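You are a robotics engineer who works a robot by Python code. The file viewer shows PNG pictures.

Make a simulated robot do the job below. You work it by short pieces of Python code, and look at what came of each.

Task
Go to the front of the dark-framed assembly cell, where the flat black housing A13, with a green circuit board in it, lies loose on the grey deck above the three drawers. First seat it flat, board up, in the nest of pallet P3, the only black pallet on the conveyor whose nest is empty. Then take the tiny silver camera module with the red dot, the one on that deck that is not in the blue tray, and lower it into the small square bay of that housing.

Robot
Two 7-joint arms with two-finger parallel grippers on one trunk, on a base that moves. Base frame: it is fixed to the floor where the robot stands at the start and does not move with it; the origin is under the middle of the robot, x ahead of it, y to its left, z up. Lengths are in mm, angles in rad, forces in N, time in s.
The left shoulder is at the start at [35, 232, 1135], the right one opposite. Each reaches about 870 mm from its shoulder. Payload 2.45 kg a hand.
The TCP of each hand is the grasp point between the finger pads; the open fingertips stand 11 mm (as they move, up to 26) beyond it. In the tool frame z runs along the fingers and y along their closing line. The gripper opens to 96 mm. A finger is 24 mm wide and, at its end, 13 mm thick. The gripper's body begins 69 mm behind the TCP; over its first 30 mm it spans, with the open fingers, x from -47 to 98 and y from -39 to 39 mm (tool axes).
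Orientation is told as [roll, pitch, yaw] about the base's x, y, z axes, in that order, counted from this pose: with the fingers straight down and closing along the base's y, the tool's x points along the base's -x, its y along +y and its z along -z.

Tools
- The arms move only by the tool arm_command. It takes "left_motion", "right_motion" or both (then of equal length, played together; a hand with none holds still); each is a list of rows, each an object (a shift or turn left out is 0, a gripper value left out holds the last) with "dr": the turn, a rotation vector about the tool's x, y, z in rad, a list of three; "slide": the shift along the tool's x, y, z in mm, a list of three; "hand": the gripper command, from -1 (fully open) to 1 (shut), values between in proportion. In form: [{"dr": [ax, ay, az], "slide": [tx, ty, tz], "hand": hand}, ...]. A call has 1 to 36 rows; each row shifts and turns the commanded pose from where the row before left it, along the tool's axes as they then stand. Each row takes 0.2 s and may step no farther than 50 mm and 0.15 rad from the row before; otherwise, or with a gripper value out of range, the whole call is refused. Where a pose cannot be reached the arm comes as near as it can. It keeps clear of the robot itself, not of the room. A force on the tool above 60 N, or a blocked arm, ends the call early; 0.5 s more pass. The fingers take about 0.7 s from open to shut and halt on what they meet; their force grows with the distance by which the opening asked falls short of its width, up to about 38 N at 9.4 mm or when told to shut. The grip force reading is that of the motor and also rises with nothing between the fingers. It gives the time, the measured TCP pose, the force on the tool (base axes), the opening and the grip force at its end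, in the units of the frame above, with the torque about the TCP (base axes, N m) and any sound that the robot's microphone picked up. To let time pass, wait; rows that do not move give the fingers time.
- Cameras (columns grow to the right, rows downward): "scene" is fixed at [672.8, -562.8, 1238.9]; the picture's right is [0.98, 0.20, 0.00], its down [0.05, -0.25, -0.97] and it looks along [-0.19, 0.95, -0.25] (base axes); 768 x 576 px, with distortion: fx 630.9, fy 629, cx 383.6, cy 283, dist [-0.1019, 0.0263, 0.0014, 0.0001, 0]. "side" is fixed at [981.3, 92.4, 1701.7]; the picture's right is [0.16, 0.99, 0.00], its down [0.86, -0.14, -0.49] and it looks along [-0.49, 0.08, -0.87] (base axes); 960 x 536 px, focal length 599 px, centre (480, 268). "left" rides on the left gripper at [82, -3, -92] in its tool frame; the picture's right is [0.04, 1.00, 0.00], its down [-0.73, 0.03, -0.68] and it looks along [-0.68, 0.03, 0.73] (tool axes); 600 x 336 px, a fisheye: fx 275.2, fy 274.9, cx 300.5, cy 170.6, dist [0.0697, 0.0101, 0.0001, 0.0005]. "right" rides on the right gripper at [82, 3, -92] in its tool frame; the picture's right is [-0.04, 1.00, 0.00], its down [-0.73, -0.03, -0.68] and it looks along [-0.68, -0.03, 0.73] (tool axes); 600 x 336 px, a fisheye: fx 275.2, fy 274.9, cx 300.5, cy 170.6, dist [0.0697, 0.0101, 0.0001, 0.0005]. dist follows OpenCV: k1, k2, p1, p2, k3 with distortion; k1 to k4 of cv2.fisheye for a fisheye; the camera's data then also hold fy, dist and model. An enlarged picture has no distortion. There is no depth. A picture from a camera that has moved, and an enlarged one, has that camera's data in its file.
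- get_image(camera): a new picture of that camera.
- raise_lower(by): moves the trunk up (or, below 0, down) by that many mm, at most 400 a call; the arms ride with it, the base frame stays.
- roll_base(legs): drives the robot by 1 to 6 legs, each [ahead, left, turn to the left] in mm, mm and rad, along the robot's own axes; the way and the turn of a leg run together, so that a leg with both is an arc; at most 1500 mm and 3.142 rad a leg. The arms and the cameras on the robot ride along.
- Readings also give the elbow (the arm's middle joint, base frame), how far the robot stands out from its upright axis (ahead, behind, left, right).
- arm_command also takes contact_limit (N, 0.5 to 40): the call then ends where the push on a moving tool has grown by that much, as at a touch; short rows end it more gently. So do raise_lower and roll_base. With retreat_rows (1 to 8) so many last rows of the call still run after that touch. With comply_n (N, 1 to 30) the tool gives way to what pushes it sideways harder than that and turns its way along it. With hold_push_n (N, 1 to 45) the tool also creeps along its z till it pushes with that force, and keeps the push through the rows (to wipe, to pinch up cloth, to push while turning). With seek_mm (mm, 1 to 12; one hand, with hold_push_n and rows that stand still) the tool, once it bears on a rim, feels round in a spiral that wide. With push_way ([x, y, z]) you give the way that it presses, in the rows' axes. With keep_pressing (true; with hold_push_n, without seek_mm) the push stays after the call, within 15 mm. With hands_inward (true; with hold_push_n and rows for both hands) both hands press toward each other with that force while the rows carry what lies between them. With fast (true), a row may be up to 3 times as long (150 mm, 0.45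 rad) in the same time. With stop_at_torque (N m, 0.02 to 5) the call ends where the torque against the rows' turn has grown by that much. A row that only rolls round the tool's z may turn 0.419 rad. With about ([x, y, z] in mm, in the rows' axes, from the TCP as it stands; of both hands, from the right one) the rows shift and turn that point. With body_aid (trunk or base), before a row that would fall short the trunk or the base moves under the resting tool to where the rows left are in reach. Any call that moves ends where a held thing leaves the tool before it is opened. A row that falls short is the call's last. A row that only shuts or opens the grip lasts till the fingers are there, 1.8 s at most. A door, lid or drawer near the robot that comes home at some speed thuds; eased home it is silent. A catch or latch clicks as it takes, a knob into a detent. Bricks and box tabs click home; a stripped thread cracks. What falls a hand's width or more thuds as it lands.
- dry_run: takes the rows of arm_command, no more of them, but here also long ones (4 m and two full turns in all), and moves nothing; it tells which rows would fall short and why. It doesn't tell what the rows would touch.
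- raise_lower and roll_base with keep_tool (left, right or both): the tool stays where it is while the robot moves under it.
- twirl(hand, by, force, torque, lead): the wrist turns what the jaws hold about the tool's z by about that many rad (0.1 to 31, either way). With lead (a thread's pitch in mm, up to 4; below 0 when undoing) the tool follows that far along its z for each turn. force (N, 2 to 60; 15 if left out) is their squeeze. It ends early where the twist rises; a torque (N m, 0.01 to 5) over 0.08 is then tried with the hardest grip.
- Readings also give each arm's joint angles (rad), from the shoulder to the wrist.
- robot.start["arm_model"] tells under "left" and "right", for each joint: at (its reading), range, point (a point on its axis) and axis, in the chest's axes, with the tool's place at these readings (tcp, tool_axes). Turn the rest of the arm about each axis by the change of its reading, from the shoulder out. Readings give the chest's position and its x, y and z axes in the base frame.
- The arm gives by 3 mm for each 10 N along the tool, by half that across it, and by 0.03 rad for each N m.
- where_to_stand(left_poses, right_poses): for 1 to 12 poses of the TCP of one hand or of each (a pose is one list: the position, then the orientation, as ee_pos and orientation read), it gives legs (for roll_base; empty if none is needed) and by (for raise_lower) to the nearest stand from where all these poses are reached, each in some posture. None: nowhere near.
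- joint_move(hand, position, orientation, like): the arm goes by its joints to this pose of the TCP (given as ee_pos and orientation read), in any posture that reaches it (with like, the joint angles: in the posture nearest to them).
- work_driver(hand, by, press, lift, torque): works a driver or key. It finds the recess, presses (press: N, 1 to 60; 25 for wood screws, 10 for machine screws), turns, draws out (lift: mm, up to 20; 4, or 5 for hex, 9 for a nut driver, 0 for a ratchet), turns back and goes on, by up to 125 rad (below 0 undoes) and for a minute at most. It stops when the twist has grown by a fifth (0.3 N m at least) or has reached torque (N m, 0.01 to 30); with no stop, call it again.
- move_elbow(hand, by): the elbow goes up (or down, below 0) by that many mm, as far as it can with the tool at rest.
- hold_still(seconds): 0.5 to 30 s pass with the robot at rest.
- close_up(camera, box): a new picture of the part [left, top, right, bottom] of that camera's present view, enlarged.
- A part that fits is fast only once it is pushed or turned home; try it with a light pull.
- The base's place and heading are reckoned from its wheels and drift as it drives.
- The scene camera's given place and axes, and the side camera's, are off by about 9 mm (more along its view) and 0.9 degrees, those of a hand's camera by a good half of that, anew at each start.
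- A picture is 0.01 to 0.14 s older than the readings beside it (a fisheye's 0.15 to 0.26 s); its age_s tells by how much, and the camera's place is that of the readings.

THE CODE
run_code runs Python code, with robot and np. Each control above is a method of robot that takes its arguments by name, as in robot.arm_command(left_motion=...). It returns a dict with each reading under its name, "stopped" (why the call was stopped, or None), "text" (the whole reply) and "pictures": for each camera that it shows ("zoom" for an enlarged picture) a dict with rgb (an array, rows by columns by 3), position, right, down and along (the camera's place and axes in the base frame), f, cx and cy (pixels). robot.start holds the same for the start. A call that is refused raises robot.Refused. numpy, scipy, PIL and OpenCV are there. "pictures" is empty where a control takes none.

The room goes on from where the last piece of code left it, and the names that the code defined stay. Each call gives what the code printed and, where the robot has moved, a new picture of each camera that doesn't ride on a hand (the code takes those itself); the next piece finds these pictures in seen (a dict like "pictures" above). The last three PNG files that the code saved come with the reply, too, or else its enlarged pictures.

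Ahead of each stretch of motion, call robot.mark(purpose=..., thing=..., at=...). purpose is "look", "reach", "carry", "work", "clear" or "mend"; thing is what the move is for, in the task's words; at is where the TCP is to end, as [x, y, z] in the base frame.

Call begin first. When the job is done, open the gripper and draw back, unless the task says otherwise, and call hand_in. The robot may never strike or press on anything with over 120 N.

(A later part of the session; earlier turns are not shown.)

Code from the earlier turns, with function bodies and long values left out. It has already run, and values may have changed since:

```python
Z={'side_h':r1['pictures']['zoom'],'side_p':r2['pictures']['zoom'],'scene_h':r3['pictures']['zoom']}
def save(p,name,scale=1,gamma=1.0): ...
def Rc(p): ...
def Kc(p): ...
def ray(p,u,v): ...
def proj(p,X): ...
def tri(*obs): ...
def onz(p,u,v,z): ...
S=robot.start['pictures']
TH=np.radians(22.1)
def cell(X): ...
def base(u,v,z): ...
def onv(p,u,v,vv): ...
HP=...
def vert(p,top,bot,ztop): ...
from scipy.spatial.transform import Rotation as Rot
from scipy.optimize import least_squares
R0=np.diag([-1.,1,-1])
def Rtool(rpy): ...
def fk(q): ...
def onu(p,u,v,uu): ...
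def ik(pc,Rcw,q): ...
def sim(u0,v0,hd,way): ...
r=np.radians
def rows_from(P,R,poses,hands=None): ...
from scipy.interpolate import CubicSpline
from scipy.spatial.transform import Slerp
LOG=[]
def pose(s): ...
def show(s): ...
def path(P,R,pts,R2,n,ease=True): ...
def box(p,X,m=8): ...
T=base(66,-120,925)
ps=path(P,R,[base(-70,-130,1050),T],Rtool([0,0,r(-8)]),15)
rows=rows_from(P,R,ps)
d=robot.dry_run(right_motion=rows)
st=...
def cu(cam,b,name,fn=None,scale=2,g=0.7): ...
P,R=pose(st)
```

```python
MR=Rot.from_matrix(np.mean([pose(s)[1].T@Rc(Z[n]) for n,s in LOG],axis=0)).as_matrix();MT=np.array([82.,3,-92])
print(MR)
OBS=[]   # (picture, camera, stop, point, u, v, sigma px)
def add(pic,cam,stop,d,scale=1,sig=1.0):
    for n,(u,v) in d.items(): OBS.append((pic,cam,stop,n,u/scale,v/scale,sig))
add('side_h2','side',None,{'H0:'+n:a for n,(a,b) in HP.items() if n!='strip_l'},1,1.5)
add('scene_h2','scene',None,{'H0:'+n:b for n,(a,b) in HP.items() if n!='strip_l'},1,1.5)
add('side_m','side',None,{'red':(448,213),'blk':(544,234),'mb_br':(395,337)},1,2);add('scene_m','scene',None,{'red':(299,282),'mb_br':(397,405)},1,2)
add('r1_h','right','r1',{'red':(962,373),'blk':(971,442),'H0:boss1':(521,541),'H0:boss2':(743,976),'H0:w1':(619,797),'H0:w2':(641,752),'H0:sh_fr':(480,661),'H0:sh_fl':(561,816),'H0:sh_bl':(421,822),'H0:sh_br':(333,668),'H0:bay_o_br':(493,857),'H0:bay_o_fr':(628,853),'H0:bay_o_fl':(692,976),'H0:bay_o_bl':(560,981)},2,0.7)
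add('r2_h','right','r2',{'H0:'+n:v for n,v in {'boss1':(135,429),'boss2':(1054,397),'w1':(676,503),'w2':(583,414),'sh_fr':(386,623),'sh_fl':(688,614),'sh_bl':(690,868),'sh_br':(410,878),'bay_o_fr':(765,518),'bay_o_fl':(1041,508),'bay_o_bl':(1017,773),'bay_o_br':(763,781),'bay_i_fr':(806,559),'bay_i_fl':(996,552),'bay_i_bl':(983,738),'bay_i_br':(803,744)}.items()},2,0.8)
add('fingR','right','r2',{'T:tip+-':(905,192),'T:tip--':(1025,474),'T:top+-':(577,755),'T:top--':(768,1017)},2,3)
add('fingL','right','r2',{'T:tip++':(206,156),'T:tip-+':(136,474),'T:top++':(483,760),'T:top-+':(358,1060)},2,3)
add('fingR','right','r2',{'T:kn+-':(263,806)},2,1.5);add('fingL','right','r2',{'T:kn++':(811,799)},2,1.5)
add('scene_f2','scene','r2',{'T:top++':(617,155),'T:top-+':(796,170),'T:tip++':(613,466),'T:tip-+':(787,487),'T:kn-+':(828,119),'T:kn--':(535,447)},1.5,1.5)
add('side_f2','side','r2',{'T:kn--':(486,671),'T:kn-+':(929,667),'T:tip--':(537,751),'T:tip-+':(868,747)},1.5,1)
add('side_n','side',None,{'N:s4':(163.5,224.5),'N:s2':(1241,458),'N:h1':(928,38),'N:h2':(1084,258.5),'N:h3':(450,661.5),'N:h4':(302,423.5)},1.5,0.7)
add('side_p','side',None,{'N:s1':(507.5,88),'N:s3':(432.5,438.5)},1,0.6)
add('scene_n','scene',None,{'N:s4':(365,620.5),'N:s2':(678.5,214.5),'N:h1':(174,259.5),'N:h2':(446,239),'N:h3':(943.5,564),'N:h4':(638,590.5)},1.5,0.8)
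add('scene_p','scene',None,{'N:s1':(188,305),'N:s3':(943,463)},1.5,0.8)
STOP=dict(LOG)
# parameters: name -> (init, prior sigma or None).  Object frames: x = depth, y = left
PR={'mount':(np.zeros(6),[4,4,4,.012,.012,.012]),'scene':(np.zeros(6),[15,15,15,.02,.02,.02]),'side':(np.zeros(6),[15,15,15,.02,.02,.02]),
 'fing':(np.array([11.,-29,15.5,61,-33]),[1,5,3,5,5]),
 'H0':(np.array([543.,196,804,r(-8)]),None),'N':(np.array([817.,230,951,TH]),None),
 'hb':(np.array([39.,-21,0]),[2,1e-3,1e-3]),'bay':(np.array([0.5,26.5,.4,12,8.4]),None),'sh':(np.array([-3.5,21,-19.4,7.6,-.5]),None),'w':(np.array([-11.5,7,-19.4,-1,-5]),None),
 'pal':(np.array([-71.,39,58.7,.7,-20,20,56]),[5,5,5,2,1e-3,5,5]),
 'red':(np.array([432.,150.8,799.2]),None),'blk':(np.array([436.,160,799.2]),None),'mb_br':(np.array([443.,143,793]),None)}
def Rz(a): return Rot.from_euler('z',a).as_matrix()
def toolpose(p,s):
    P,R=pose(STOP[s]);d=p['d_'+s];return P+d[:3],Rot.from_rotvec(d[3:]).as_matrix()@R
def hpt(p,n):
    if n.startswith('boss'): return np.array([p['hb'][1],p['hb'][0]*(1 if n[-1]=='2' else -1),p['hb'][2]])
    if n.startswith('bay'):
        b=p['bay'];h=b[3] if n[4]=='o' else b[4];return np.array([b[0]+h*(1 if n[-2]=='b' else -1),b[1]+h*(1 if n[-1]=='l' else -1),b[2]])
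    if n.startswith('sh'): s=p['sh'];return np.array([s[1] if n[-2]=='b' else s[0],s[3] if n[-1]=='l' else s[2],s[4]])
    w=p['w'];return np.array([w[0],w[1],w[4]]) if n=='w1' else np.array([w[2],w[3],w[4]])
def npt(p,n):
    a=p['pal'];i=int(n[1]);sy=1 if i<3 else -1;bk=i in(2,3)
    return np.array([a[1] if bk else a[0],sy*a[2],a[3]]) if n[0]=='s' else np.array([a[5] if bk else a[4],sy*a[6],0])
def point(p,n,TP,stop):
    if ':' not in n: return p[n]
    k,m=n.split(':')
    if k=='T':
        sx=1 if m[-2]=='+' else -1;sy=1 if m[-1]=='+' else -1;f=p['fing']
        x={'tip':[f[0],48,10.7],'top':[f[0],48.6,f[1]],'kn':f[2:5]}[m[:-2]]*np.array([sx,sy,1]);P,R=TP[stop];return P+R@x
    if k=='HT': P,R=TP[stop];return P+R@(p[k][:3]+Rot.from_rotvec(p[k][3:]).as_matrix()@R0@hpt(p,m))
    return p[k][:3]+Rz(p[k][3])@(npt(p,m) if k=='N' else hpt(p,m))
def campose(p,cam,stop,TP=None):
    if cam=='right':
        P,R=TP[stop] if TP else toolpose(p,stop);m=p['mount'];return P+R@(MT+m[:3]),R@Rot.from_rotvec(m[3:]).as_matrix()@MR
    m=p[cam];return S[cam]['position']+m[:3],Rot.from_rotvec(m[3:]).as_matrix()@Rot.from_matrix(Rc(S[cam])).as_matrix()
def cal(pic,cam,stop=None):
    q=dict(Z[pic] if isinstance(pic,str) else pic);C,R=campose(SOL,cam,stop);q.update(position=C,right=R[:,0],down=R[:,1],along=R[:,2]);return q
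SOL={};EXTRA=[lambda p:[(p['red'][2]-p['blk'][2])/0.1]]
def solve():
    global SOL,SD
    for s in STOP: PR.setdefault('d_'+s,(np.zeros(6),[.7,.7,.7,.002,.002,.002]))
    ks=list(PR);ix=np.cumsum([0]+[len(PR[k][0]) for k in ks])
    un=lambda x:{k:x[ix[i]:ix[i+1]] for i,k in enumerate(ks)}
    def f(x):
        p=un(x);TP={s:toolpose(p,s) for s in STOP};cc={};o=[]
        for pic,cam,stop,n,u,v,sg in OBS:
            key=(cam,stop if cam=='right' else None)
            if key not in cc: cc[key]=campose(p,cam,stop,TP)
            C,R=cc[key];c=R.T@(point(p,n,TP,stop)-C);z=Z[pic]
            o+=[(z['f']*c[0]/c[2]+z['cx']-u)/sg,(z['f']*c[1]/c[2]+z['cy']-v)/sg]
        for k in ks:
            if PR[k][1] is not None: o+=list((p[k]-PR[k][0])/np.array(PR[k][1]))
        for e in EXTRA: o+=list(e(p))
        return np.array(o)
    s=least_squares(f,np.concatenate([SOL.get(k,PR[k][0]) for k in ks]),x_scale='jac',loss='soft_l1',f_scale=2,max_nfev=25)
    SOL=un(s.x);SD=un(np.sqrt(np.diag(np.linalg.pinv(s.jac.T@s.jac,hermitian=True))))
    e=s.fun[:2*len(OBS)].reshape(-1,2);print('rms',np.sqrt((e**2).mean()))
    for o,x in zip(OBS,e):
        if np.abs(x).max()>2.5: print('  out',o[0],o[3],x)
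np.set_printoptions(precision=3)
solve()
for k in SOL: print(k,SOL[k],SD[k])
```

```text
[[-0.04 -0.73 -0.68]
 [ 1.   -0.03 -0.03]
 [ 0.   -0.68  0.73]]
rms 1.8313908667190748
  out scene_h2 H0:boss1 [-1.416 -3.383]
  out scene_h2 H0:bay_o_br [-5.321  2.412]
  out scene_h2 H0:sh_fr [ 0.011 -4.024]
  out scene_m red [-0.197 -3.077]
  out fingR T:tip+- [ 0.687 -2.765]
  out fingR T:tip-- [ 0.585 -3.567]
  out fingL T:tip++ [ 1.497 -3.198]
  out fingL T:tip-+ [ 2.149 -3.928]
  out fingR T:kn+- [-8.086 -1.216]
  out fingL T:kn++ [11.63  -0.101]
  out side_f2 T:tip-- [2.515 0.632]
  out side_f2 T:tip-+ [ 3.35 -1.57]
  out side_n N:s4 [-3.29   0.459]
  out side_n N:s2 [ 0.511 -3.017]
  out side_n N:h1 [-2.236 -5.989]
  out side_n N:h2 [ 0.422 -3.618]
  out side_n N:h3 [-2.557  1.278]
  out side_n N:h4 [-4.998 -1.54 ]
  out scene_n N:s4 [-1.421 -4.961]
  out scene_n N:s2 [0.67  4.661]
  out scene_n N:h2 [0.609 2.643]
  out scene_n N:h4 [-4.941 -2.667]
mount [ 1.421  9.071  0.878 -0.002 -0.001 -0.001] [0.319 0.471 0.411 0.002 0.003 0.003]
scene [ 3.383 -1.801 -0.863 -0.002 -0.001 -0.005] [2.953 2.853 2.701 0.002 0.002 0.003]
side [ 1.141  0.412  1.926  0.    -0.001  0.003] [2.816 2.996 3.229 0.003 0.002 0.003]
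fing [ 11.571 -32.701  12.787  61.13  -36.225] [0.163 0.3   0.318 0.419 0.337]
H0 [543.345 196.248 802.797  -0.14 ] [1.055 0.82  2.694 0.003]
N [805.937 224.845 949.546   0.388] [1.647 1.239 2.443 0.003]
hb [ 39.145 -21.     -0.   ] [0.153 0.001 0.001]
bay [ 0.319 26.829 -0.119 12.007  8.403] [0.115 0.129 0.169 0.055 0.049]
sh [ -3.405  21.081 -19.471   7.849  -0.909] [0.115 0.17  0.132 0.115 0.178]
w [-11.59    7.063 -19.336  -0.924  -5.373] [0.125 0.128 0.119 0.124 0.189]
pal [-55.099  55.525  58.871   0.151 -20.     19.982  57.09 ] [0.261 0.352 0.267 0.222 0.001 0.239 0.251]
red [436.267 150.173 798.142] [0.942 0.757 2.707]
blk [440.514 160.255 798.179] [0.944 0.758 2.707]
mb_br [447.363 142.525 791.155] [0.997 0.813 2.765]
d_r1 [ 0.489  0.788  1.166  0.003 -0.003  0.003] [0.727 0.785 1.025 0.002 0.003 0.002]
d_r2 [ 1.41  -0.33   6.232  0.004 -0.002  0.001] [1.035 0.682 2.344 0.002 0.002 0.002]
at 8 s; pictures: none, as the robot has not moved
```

```python
PR['pal']=(np.array([-55.,55,58.7,.7,-20,20,57]),[5,5,5,2,1e-3,5,5])
def solve(it=8):
    global SOL,SD,COV,UN,XS
    for s in STOP: PR.setdefault('d_'+s,(np.zeros(6),[.7,.7,.7,.002,.002,.002]))
    ks=list(PR);ix=np.cumsum([0]+[len(PR[k][0]) for k in ks])
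    un=lambda x:{k:x[ix[i]:ix[i+1]] for i,k in enumerate(ks)}
    def f(x):
        p=un(x);TP={s:toolpose(p,s) for s in STOP};cc={};o=[];pc={}
        for pic,cam,stop,n,u,v,sg in OBS:
            key=(cam,stop if cam=='right' else None)
            if key not in cc: cc[key]=campose(p,cam,stop,TP)
            if (n,stop) not in pc: pc[n,stop]=point(p,n,TP,stop)
            C,R=cc[key];c=R.T@(pc[n,stop]-C);z=Z[pic]
            o+=[(z['f']*c[0]/c[2]+z['cx']-u)/sg,(z['f']*c[1]/c[2]+z['cy']-v)/sg]
        for k in ks:
            if PR[k][1] is not None: o+=list((p[k]-PR[k][0])/np.array(PR[k][1]))
        for e in EXTRA: o+=list(e(p))
        return np.array(o)
    x=np.concatenate([SOL.get(k,PR[k][0]) for k in ks]).astype(float)
    for i in range(it):
        e=f(x);J=np.array([(f(x+1e-6*d)-e)/1e-6 for d in np.eye(len(x))]).T
        w=np.ones(len(e));n=2*len(OBS)
        if i>0: w[:n]=1/np.sqrt(np.maximum(1,np.abs(e[:n])/2))
        Jw=J*w[:,None];sc=np.linalg.norm(Jw,axis=0)+1e-9
        dx=-np.linalg.lstsq(Jw/sc,e*w,rcond=None)[0]/sc;x=x+dx
        if i>1 and np.abs(dx).max()<0.01: break
    COV=np.linalg.inv((Jw/sc).T@(Jw/sc)+1e-14*np.eye(len(x)))/np.outer(sc,sc);UN=un;XS=x
    SOL=un(x);SD=un(np.sqrt(np.diag(COV)))
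    e=f(x)[:2*len(OBS)].reshape(-1,2);print('it',i,'rms',np.sqrt((e**2).mean()))
    for o,y in zip(OBS,e):
        if np.abs(y).max()>2.5: print('  out',o[0],o[3],y)
def est(g):
    y=np.array(g(SOL));J=np.array([(np.array(g(UN(XS+1e-6*d)))-y)/1e-6 for d in np.eye(len(XS))]).T
    return y,np.sqrt(np.diag(J@COV@J.T))
solve()
for k in SOL: print(k,SOL[k],SD[k])
print(est(lambda p:toolpose(p,'r2')[1].T@(p['H0'][:3]-toolpose(p,'r2')[0])))
```

```text
it 3 rms 0.8172762632487843
  out scene_h2 H0:bay_o_fr [-0.68   2.624]
  out scene_h2 H0:bay_o_br [-4.764  2.295]
  out scene_h2 H0:sh_fr [ 1.054 -2.509]
mount [ 2.202  7.576  1.084 -0.011 -0.    -0.01 ] [0.252 0.324 0.297 0.002 0.002 0.002]
scene [-1.757  3.784 -2.869 -0.011  0.001 -0.009] [2.085 1.893 1.311 0.001 0.001 0.002]
side [ 0.289  3.603 -3.107  0.    -0.     0.008] [1.854 2.164 2.194 0.002 0.002 0.002]
fing [ 11.694 -32.002  12.784  60.427 -35.455] [0.108 0.227 0.216 0.207 0.239]
H0 [540.662 197.352 795.527  -0.136] [0.667 0.696 0.838 0.003]
N [803.896 228.023 940.487   0.389] [1.002 0.986 0.787 0.002]
hb [ 39.256 -21.      0.   ] [0.109 0.001 0.001]
bay [ 0.353 26.919 -0.264 12.032  8.421] [0.093 0.104 0.141 0.043 0.042]
sh [ -3.424  21.054 -19.54    7.855  -0.866] [0.1   0.128 0.112 0.108 0.147]
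w [-11.627   7.065 -19.382  -0.944  -5.288] [0.116 0.124 0.112 0.121 0.166]
pal [-55.788  55.384  58.927   0.226 -20.     19.68   56.997] [0.158 0.23  0.175 0.121 0.001 0.15  0.156]
red [433.81  150.675 791.64 ] [0.629 0.658 0.859]
blk [437.995 160.687 791.632] [0.631 0.66  0.861]
mb_br [445.032 142.953 785.272] [0.668 0.711 0.911]
d_r1 [ 0.699  0.135  0.072  0.    -0.002  0.   ] [0.642 0.637 0.659 0.002 0.002 0.002]
d_r2 [-0.695 -0.151 -0.059 -0.    -0.    -0.   ] [0.64  0.635 0.658 0.002 0.002 0.002]
(array([ -3.437,   8.402, 130.732]), array([0.277, 0.232, 0.416]))
at 8 s; pictures: none, as the robot has not moved
```

```python
def inH(X,k='H0'): return Rz(SOL[k][3]).T@(X-SOL[k][:3])
c=cal('r2_h','right','r2');z0=SOL['H0'][2]
for dz in (0,-0.5):
    print([inH(onz(c,u/2,v/2,z0+dz))[:2] for u,v in [(56,400),(147,915),(1133,365),(1078,890),(300,342),(900,321),(300,950),(900,931)]])
print([inH(onz(c,u/2,v/2,z0-10.3))[:2] for u,v in [(300,308),(900,287)]])
c=cal('scene_h2','scene');print([inH(onz(c,u,v,z0-.3))[:2] for u,v in [(280,436),(500,87),(180,228)]],[inH(onz(c,u,v,z0-10.3))[:2] for u,v in [(280,508),(600,353)]])
c=cal('side_h2','side');print([inH(onz(c,u,v,z0-.3))[:2] for u,v in [(480,61),(131,250),(837,250)]],[inH(onz(c,u,v,z0-10.3))[:2] for u,v in [(480,480)]])
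c=cal('side_n','side');print('nest',[inH(onz(c,u/1.5,v/1.5,SOL['N'][2]),'N')[:2] for u,v in [(630,248),(1000,250),(480,580),(1000,497)]])
c=cal('scene_n','scene');print('nest',[inH(onz(c,u/1.5,v/1.5,SOL['N'][2]),'N')[:2] for u,v in [(450,268),(850,386),(265,304),(1020,519)]],[inH(onz(c,u/1.5,v/1.5,SOL['N'][2]-3),'N')[:2] for u,v in [(450,289),(850,408)]])
for n,a,b in [('a',(196,343),(353,353)),('b',(300,466),(465,351)),('d',(317,494),(404,521))]:
    X,e=tri((cal('side_s','side'),*a),(cal('scene_s','scene'),*b));print('reader',n,X,inH(X,'N'),e)
```

```text
[array([-23.539, -45.623]), array([ 23.712, -45.539]), array([-23.285,  45.792]), array([24.363, 45.766]), array([-27.382, -24.394]), array([-27.35 ,  25.875]), array([ 27.987, -31.011]), array([28.096, 28.517])]
[array([-23.396, -45.73 ]), array([ 23.961, -45.645]), array([-23.141,  45.892]), array([24.614, 45.866]), array([-27.247, -24.452]), array([-27.216,  25.93 ]), array([ 28.246, -31.084]), array([28.355, 28.578])]
[array([-27.324, -25.269]), array([-27.285,  26.88 ])]
[array([  0.607, -45.243]), array([ 1.169, 46.062]), array([-27.34 ,  -2.346])] [array([  0.522, -45.072]), array([27.823,  1.644])]
[array([-27.547,   0.535]), array([ -0.678, -45.212]), array([ 0.6  , 45.622])] [array([27.82 , -0.874])]
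nest [array([-16.649,  -0.621]), array([12.16 , 46.929]), array([ 12.324, -46.89 ]), array([41.616, 25.162])]
nest [array([14.427, 46.576]), array([41.793, -3.168]), array([-16.307,  39.186]), array([ 36.636, -46.709])] [array([14.701, 46.569]), array([42.112, -3.194])]
reader a [ 746.656  300.745 1190.308] [-25.359  89.005 249.82 ] [0.7, 0.7]
reader b [ 787.277  318.125 1190.212] [ 18.819  89.669 249.725] [1.1, 1.1]
reader d [ 773.48   348.172 1125.786] [ 17.458 122.703 185.299] [0.3, 0.3]
at 8 s; pictures: none, as the robot has not moved
```

```python
def go(stop,pts,R2,n,name,hands=None,ease=True,**kw):
    global st
    P,R=toolpose(SOL,stop) if isinstance(stop,str) else stop
    rows=rows_from(P,R,path(P,R,pts,R2,n,ease),hands)
    st=robot.arm_command(right_motion=rows,**kw);show(st)
    if name: STOP[name]=st
    return st
HC=SOL['H0'][:3]+Rz(SOL['H0'][3])@np.array([0.3,0.1,0])
T=HC+[0,0,17]
robot.mark(purpose='reach',thing='housing A13',at=[float(x) for x in HC+[0,0,8]])
go('r2',[T],Rtool([0,0,SOL['H0'][3]]),7,'r3');print(T)
Z['r3']=robot.get_image(camera='right')['pictures']['right'];save(Z['r3'],'a.png',2,0.8)
cu('right',[165,90,405,200],'r3_h','b.png')
cu('scene',[345,405,445,480],'scene_f3','c.png',1.5)
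```

```text
stopped None | t 10.0 tcp [540.5 196.4 812.6] cell [  72.782 -116.329  812.6  ] rpy [-0.002, -0.004, -0.136] F [0.6, 0.9, -0.2] T [0.03, 0.03, 0.0] open 96.0 0.0 
 q [1.431, 1.105, -1.648, 1.941, -1.766, 1.36, -0.719] elbow [ 142.928 -421.221 1094.5  ] chest [171.4, -173.9, 1134.4] [167.5, -193.4, 1.425] {"right joints allow a turn about the tool's z of": [3.665, -2.269]}
[540.973 197.41  812.527]
at 10 s; pictures: scene, side, a.png, b.png, c.png
```

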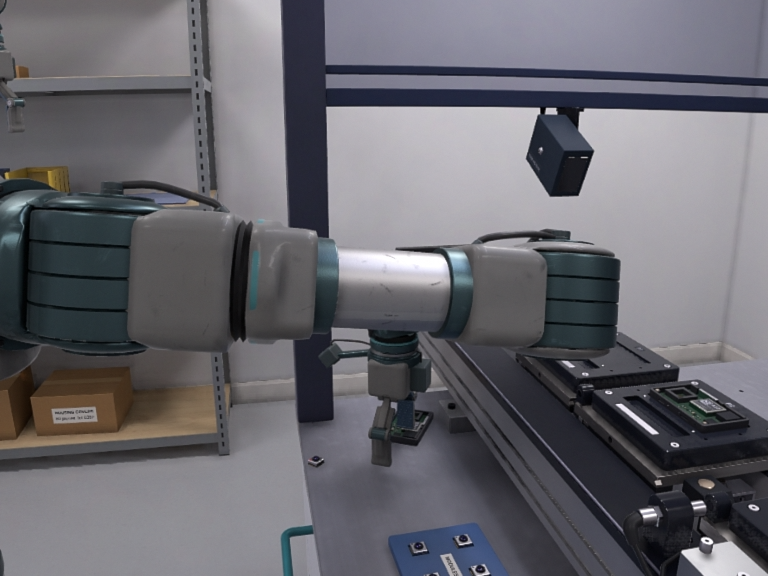

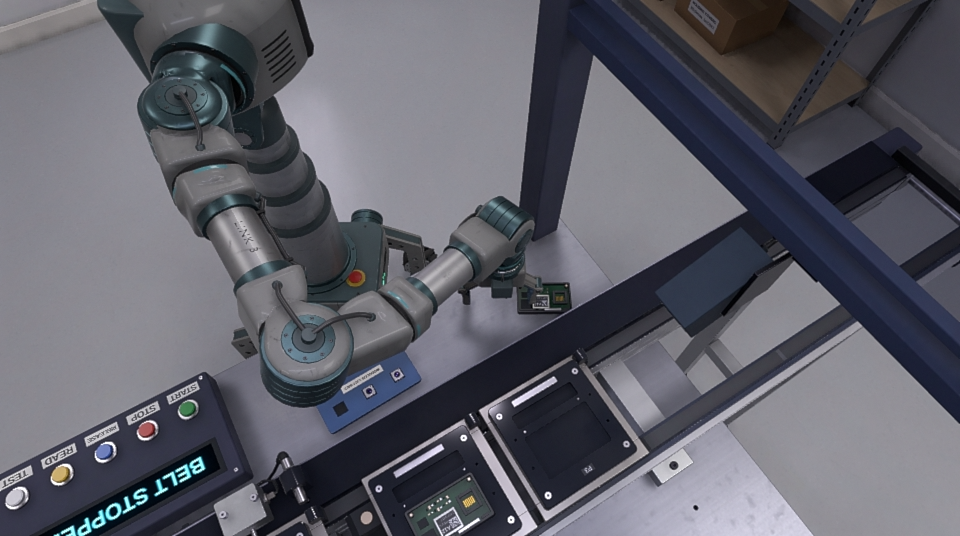

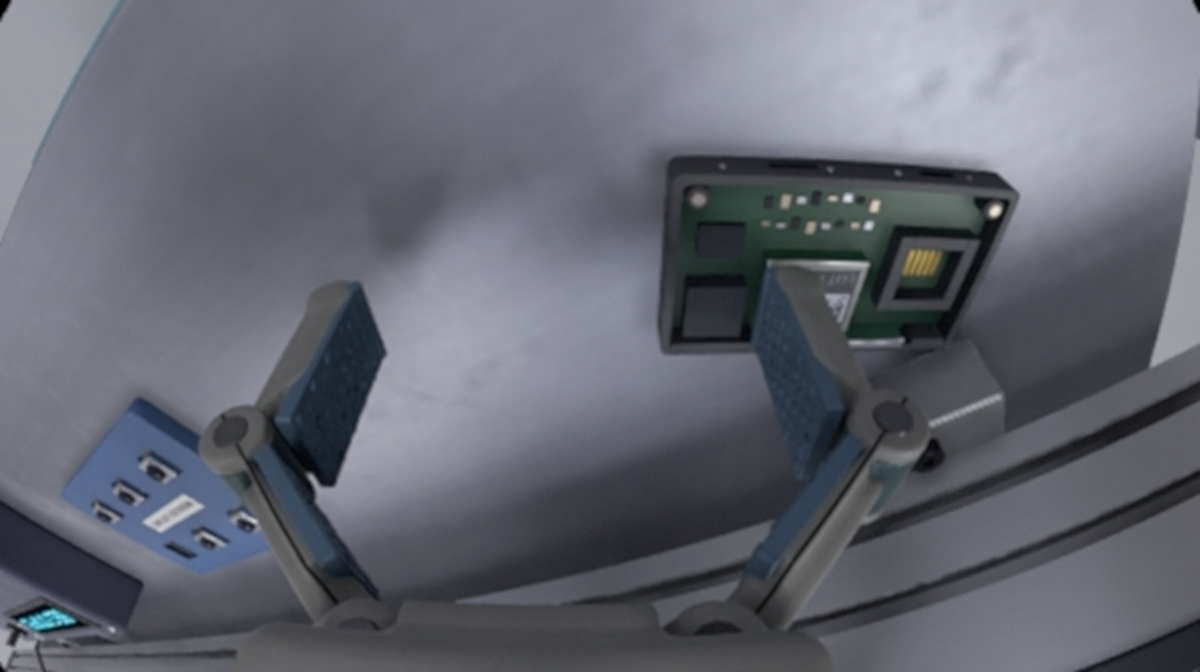

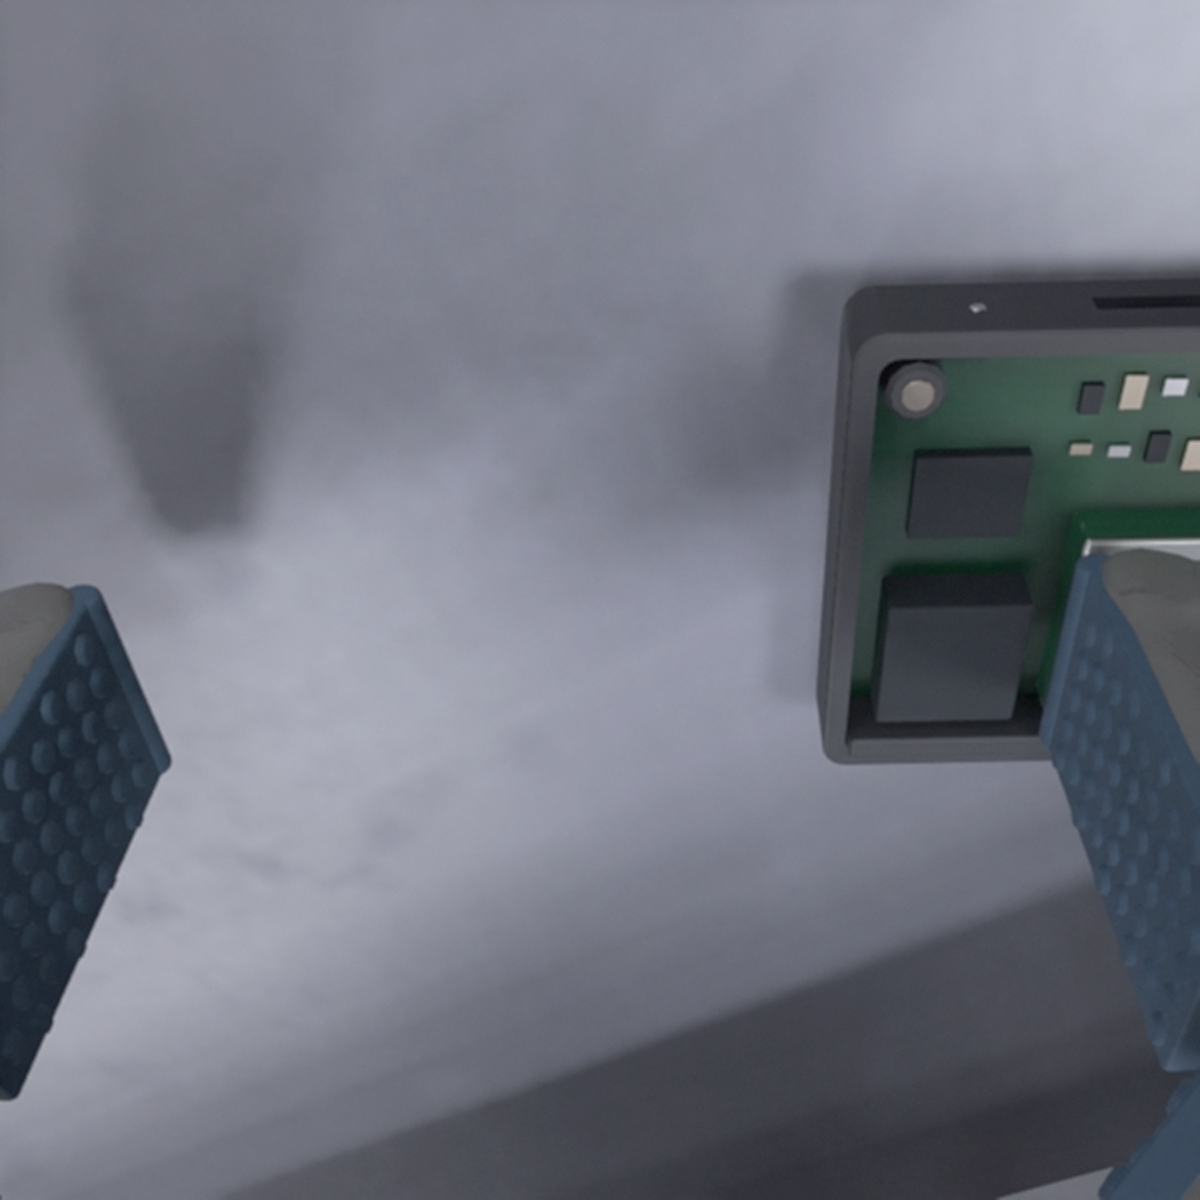

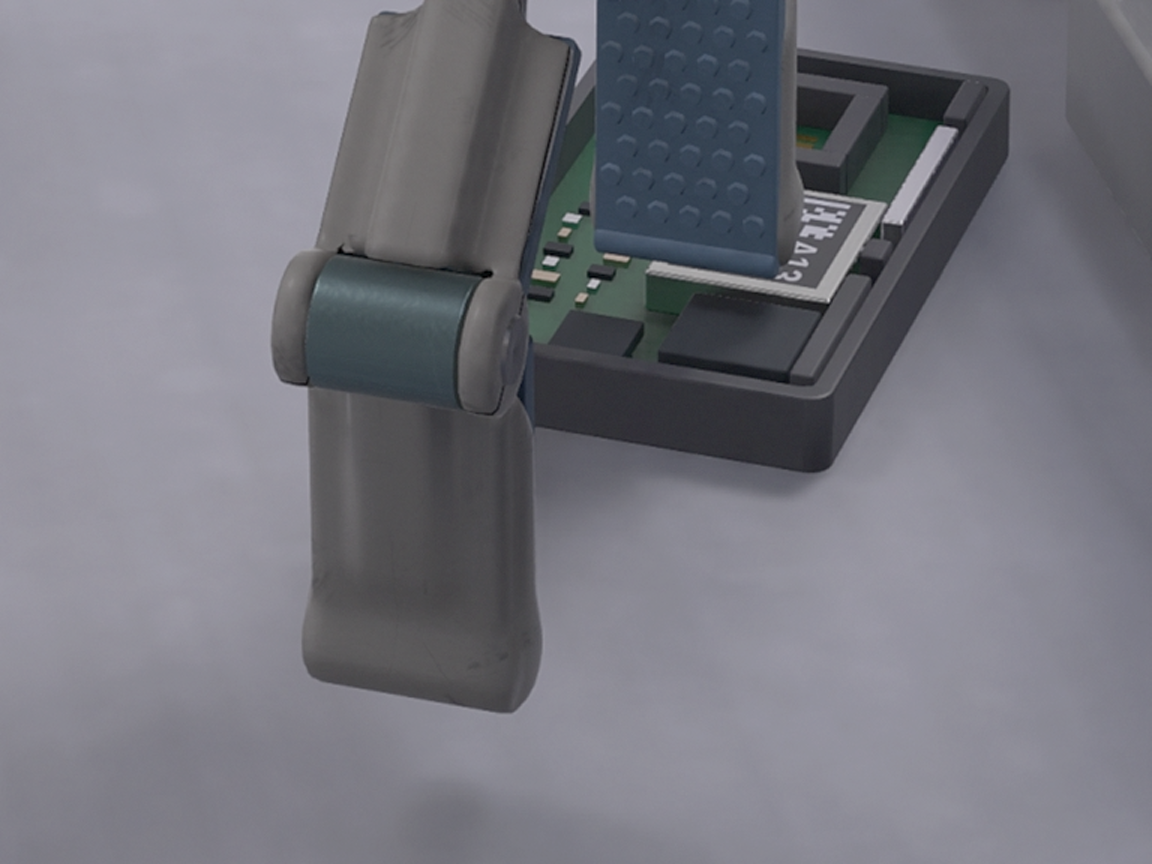

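```python
cu('right',[325,70,515,182],'r3_h','a.png')
cu('side',[450,270,585,325],'side_f3','b.png',1.5)
cu('scene',[296,445,336,475],'scene_m3','c.png',1)
```

```text
at 10 s; pictures: a.png, b.png, c.png
```

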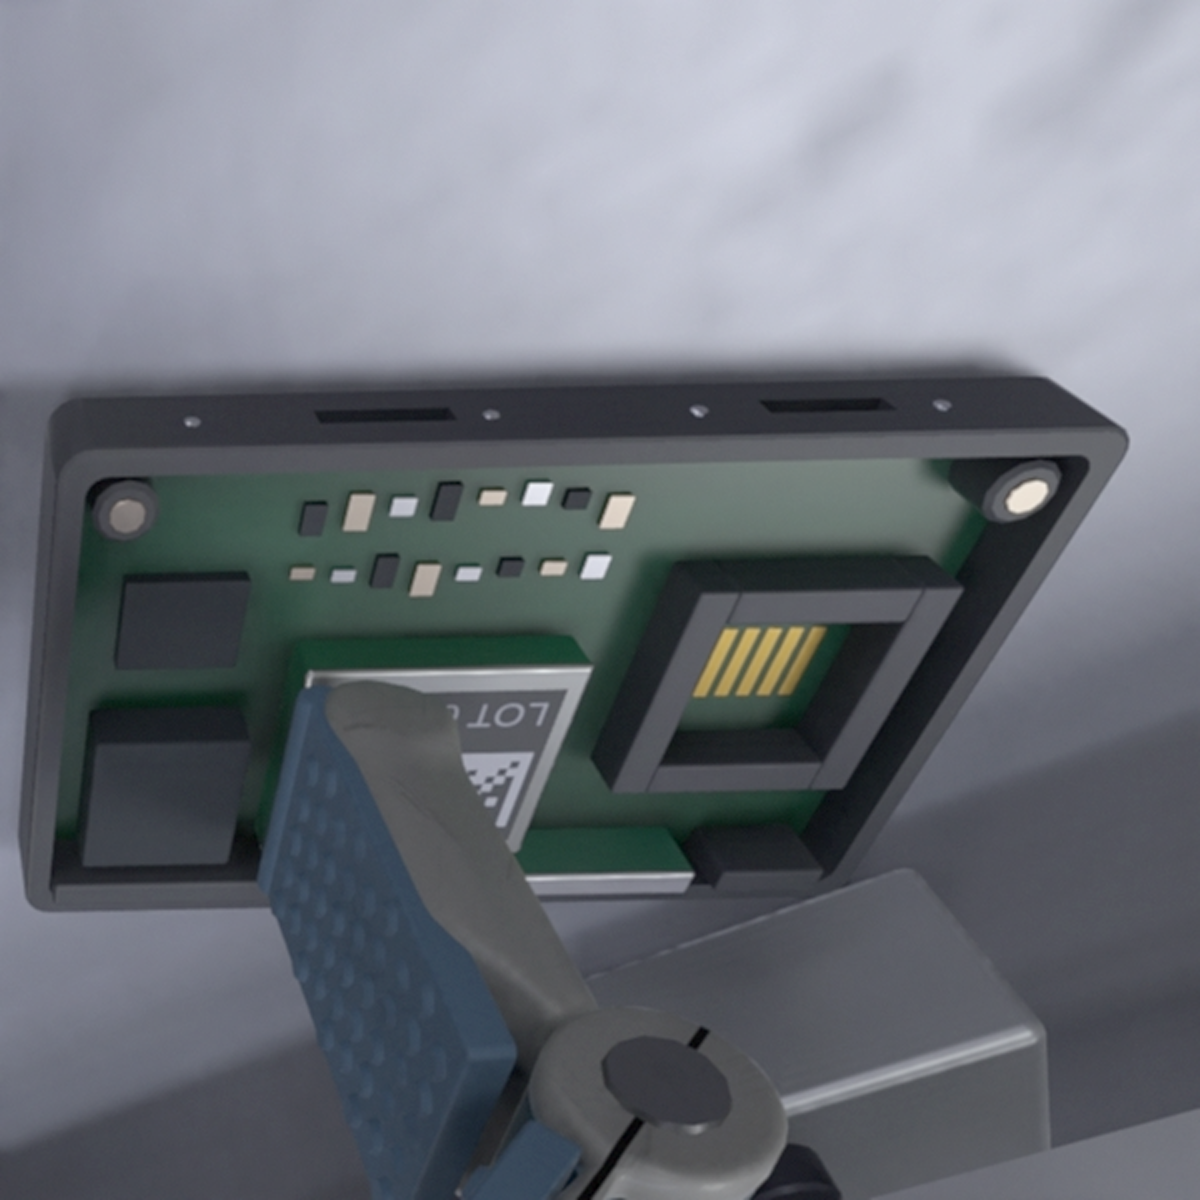

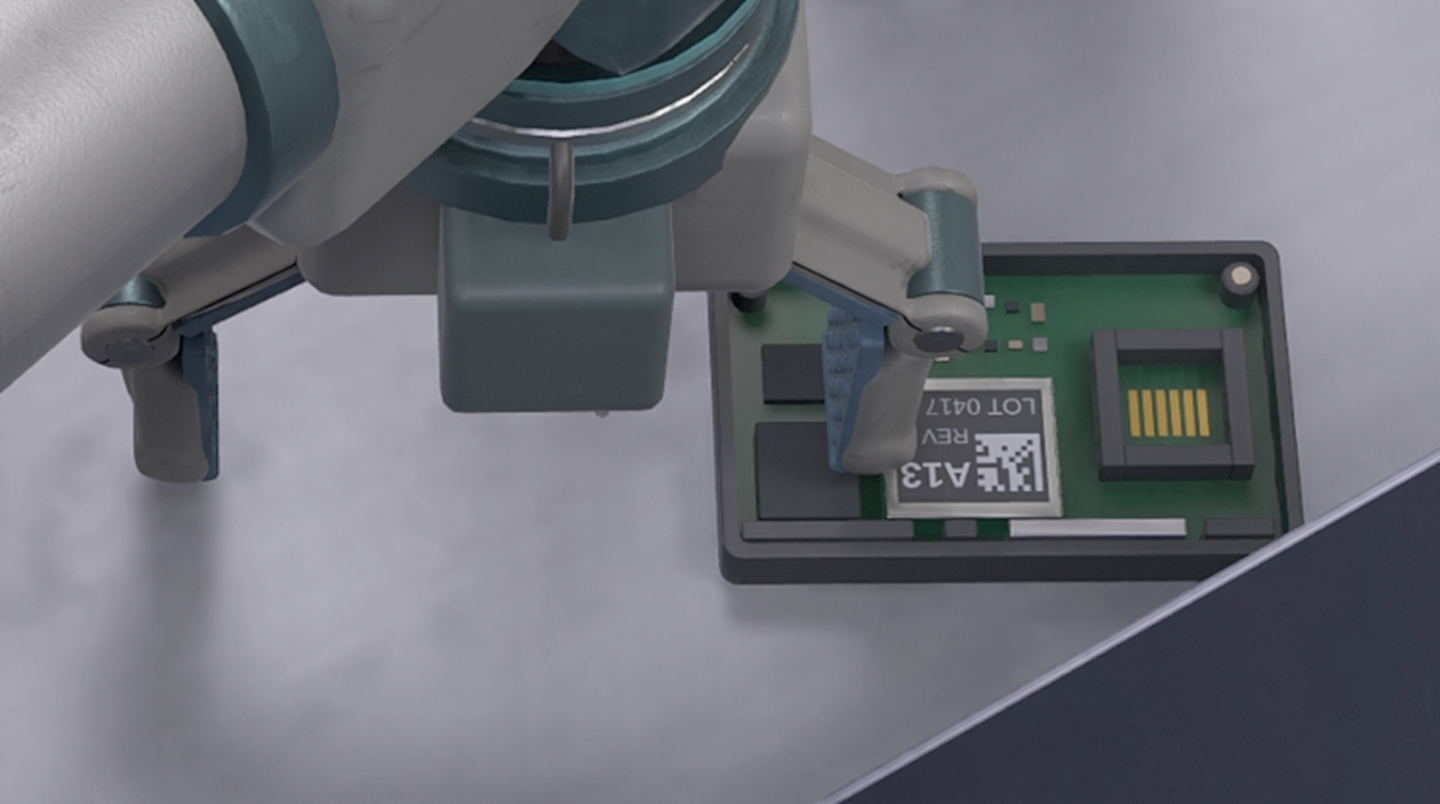

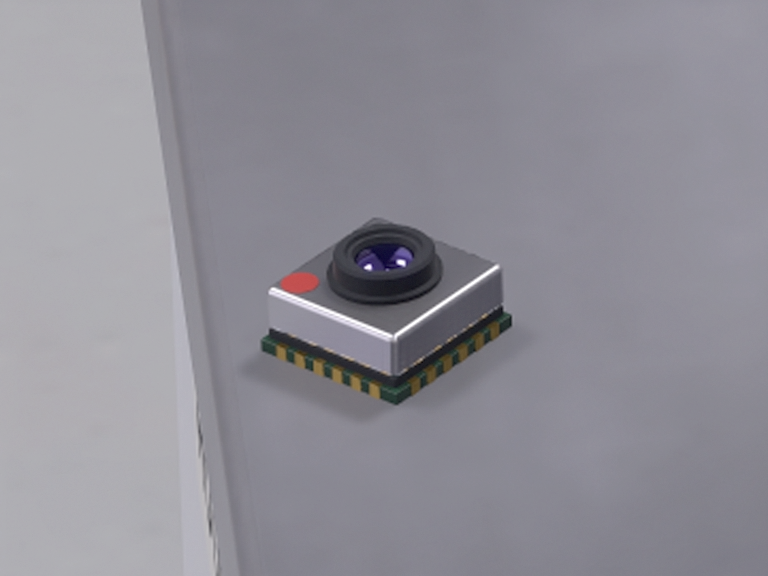

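```python
PR['H1']=(np.array([545.,265,795.5,r(-8)]),None)
EXTRA.append(lambda p:[(p['H1'][2]-p['H0'][2])/0.05])
OBS[:]=[o for o in OBS if not(o[0]=='scene_h2' and o[3]=='H0:bay_o_br')]
def H(k,d): return {k+':'+n:v for n,v in d.items()}
add('r3_h','right','r3',H('H1',{'boss1':(126,515),'boss2':(1027,495),'w1':(597,568),'w2':(538,495),'sh_fl':(592,666),'bay_o_fr':(702,594),'bay_o_fl':(964,587),'bay_o_bl':(844,788),'bay_o_br':(613,793),'bay_i_fr':(726,626),'bay_i_fl':(905,622),'bay_i_bl':(824,761),'bay_i_br':(660,765)}),2,0.8)
add('side_f3','side','r3',{**H('H1',{'boss2':(1241,275),'w1':(1040,344),'sh_fl':(1054,378),'sh_bl':(1062,516),'sh_br':(887,517)}),'T:kn--':(128,348),'T:kn-+':(938,340),'T:tip--':(218,478),'T:tip-+':(830,471)},1.5,1.2)
add('scene_f3','scene','r3',{**H('H1',{'w2':(572,217),'sh_br':(829,300),'sh_bl':(886,203)}),'T:tip++':(595,249),'T:tip-+':(777,277),'T:kn--':(516,350)},1.5,1.5)
solve()
for k in ('mount','H0','H1','hb','N','d_r2','d_r3'): print(k,SOL[k],SD[k])
HC=SOL['H1'][:3]+Rz(SOL['H1'][3])@np.array([0.3,0.1,0]);print(cell(HC))
print(est(lambda p:toolpose(p,'r3')[1].T@(p['H1'][:3]-toolpose(p,'r3')[0])))
c3=cal('r3_h','right','r3');c2=cal('fingL','right','r2');cs=cal('scene_f3','scene')
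print('foot bottom',cell(onz(c3,455,434,785.3)),cell(onz(c2,165/2,20/2,785.3)),cell(onz(cs,1066/1.5,118/1.5,785.3)))
cs=cal(S['scene'],'scene');cd=cal('side_f3','side')
for z in (880,890,900,910): print(z,'rail edge',cell(onz(cd,1300/1.5,527/1.5,z)),cell(onz(cs,520,432,z)))
Rt=Rtool([0,0,SOL['H1'][3]]);T=HC+[0,0,8]
for n,x in {'box corner':[-47,17,-72],'body':[-26,39,-69],'knuckle':[-14,69,-35],'tip':[-12,61,11],'cam':[112,15,-100]}.items(): print(n,cell(T+Rt@np.array(x)))
q=np.array(st['right_joint angles']);cp=np.array(st['chest position']);ca=np.array(st['chest axes']).T
q2,e=ik(ca.T@(T-cp),ca.T@Rt,q);print(q2,cell(fk(q2)[2]@ca.T+cp))
cu('scene',[400,290,640,470],'scene_c','a.png',1.5)
```

```text
it 7 rms 1.8865264576720113
  out scene_h2 H0:bay_o_fr [-0.902  2.997]
  out scene_h2 H0:sh_fr [ 0.965 -2.718]
  out fingL T:top++ [-4.162 -0.701]
  out fingL T:top-+ [-4.164  1.557]
  out r3_h H1:sh_fl [2.566 0.761]
  out side_f3 H1:boss2 [-3.376  0.928]
  out side_f3 H1:w1 [-4.188  0.452]
  out side_f3 H1:sh_fl [-6.153 -0.124]
  out side_f3 H1:sh_bl [-5.693  0.907]
  out side_f3 H1:sh_br [-5.826  0.537]
  out side_f3 T:kn-- [7.219 0.354]
  out side_f3 T:kn-+ [12.409 -1.936]
  out side_f3 T:tip-- [9.631 0.45 ]
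  out side_f3 T:tip-+ [12.586 -0.716]
  out scene_f3 T:tip++ [ 3.271 -7.31 ]
  out scene_f3 T:tip-+ [ 1.666 -7.182]
mount [ 3.026  7.978  0.351 -0.012 -0.003 -0.008] [0.242 0.26  0.267 0.001 0.002 0.002]
H0 [540.682 196.454 795.831  -0.136] [0.484 0.494 0.564 0.002]
H1 [545.651 269.046 795.829  -0.149] [0.519 0.53  0.564 0.003]
hb [ 39.363 -21.      0.   ] [0.095 0.001 0.001]
N [803.463 227.646 940.556   0.389] [0.764 0.771 0.638 0.002]
d_r2 [-0.623 -0.859 -0.135 -0.005 -0.001  0.   ] [0.475 0.488 0.484 0.001 0.002 0.002]
d_r3 [-0.458  0.979  0.279  0.008  0.002 -0.002] [0.479 0.489 0.526 0.001 0.002 0.002]
[105.195 -51.025 795.829]
(array([ 4.327, 71.651, 17.483]), array([0.164, 0.198, 0.234]))
foot bottom [166.097 -14.586 785.3  ] [163.565 -77.106 785.3  ] [162.404 -17.446 785.3  ]
880 rail edge [176.091 -55.531 880.   ] [ 189.983 -255.352  880.   ]
890 rail edge [179.377 -59.411 890.   ] [ 182.112 -272.389  890.   ]
900 rail edge [182.663 -63.291 900.   ] [ 174.241 -289.425  900.   ]
910 rail edge [185.949 -67.171 910.   ] [ 166.369 -306.462  910.   ]
box corner [154.295 -60.362 875.829]
body [147.445 -30.73  872.829]
knuckle [152.416   1.196 838.829]
tip [146.617  -4.666 792.829]
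cam [ 16.491  18.979 903.829]
[ 1.433  0.918 -1.629  1.627 -1.716  1.355 -0.839] [[-259.294 -390.354 1133.813]
 [-198.128 -426.214 1133.673]
 [ -96.691 -415.042 1120.387]
 [ 135.923 -359.449 1082.539]
 [ 146.304 -257.351 1056.574]
 [ 105.203  -51.012 1010.411]
 [ 105.199  -50.999  955.434]]
at 10 s; pictures: a.png
```

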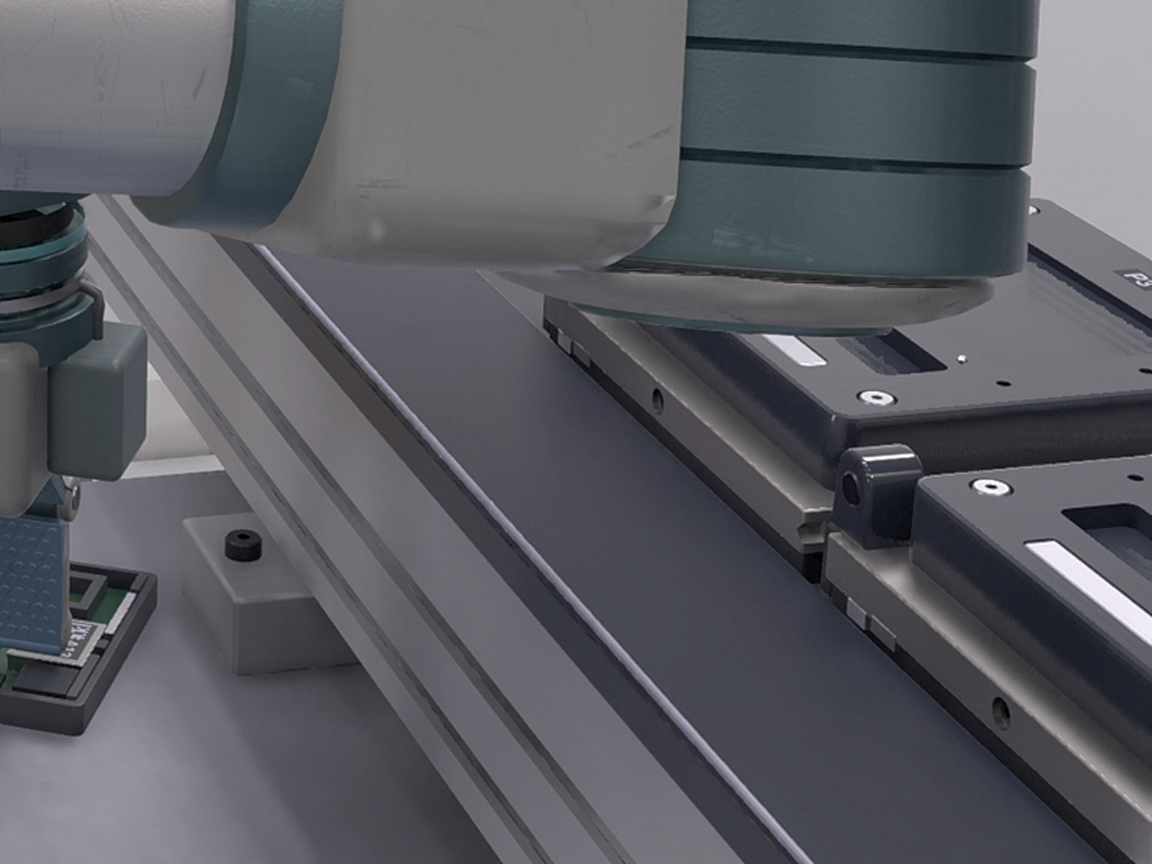

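```python
st=robot.hold_still(seconds=0.5);show(st);STOP['r4']=st
cu('right',[325,70,515,182],'r4_h','a.png')
cu('side',[450,270,585,325],'side_f4','b.png',1.5)
cu('scene',[345,405,445,480],'scene_f4','c.png',1.5)
```

```text
stopped None | t 10.5 tcp [540.5 196.6 813.1] cell [  72.857 -116.144  813.1  ] rpy [0.0, -0.004, -0.136] F [1.1, -0.2, 0.5] T [-0.02, -0.04, 0.0] open 96.0 0.0 
 q [1.431, 1.105, -1.648, 1.941, -1.766, 1.36, -0.719] elbow [ 144.248 -420.893 1093.   ] chest [171.4, -174.0, 1134.4] [167.5, -193.4, 1.425] {'left_mean force': [-0.03, 0.06, 0.2], 'right_mean force': [0.38, 0.03, -0.05]}
at 10 s; pictures: scene, side, a.png, b.png, c.png
```

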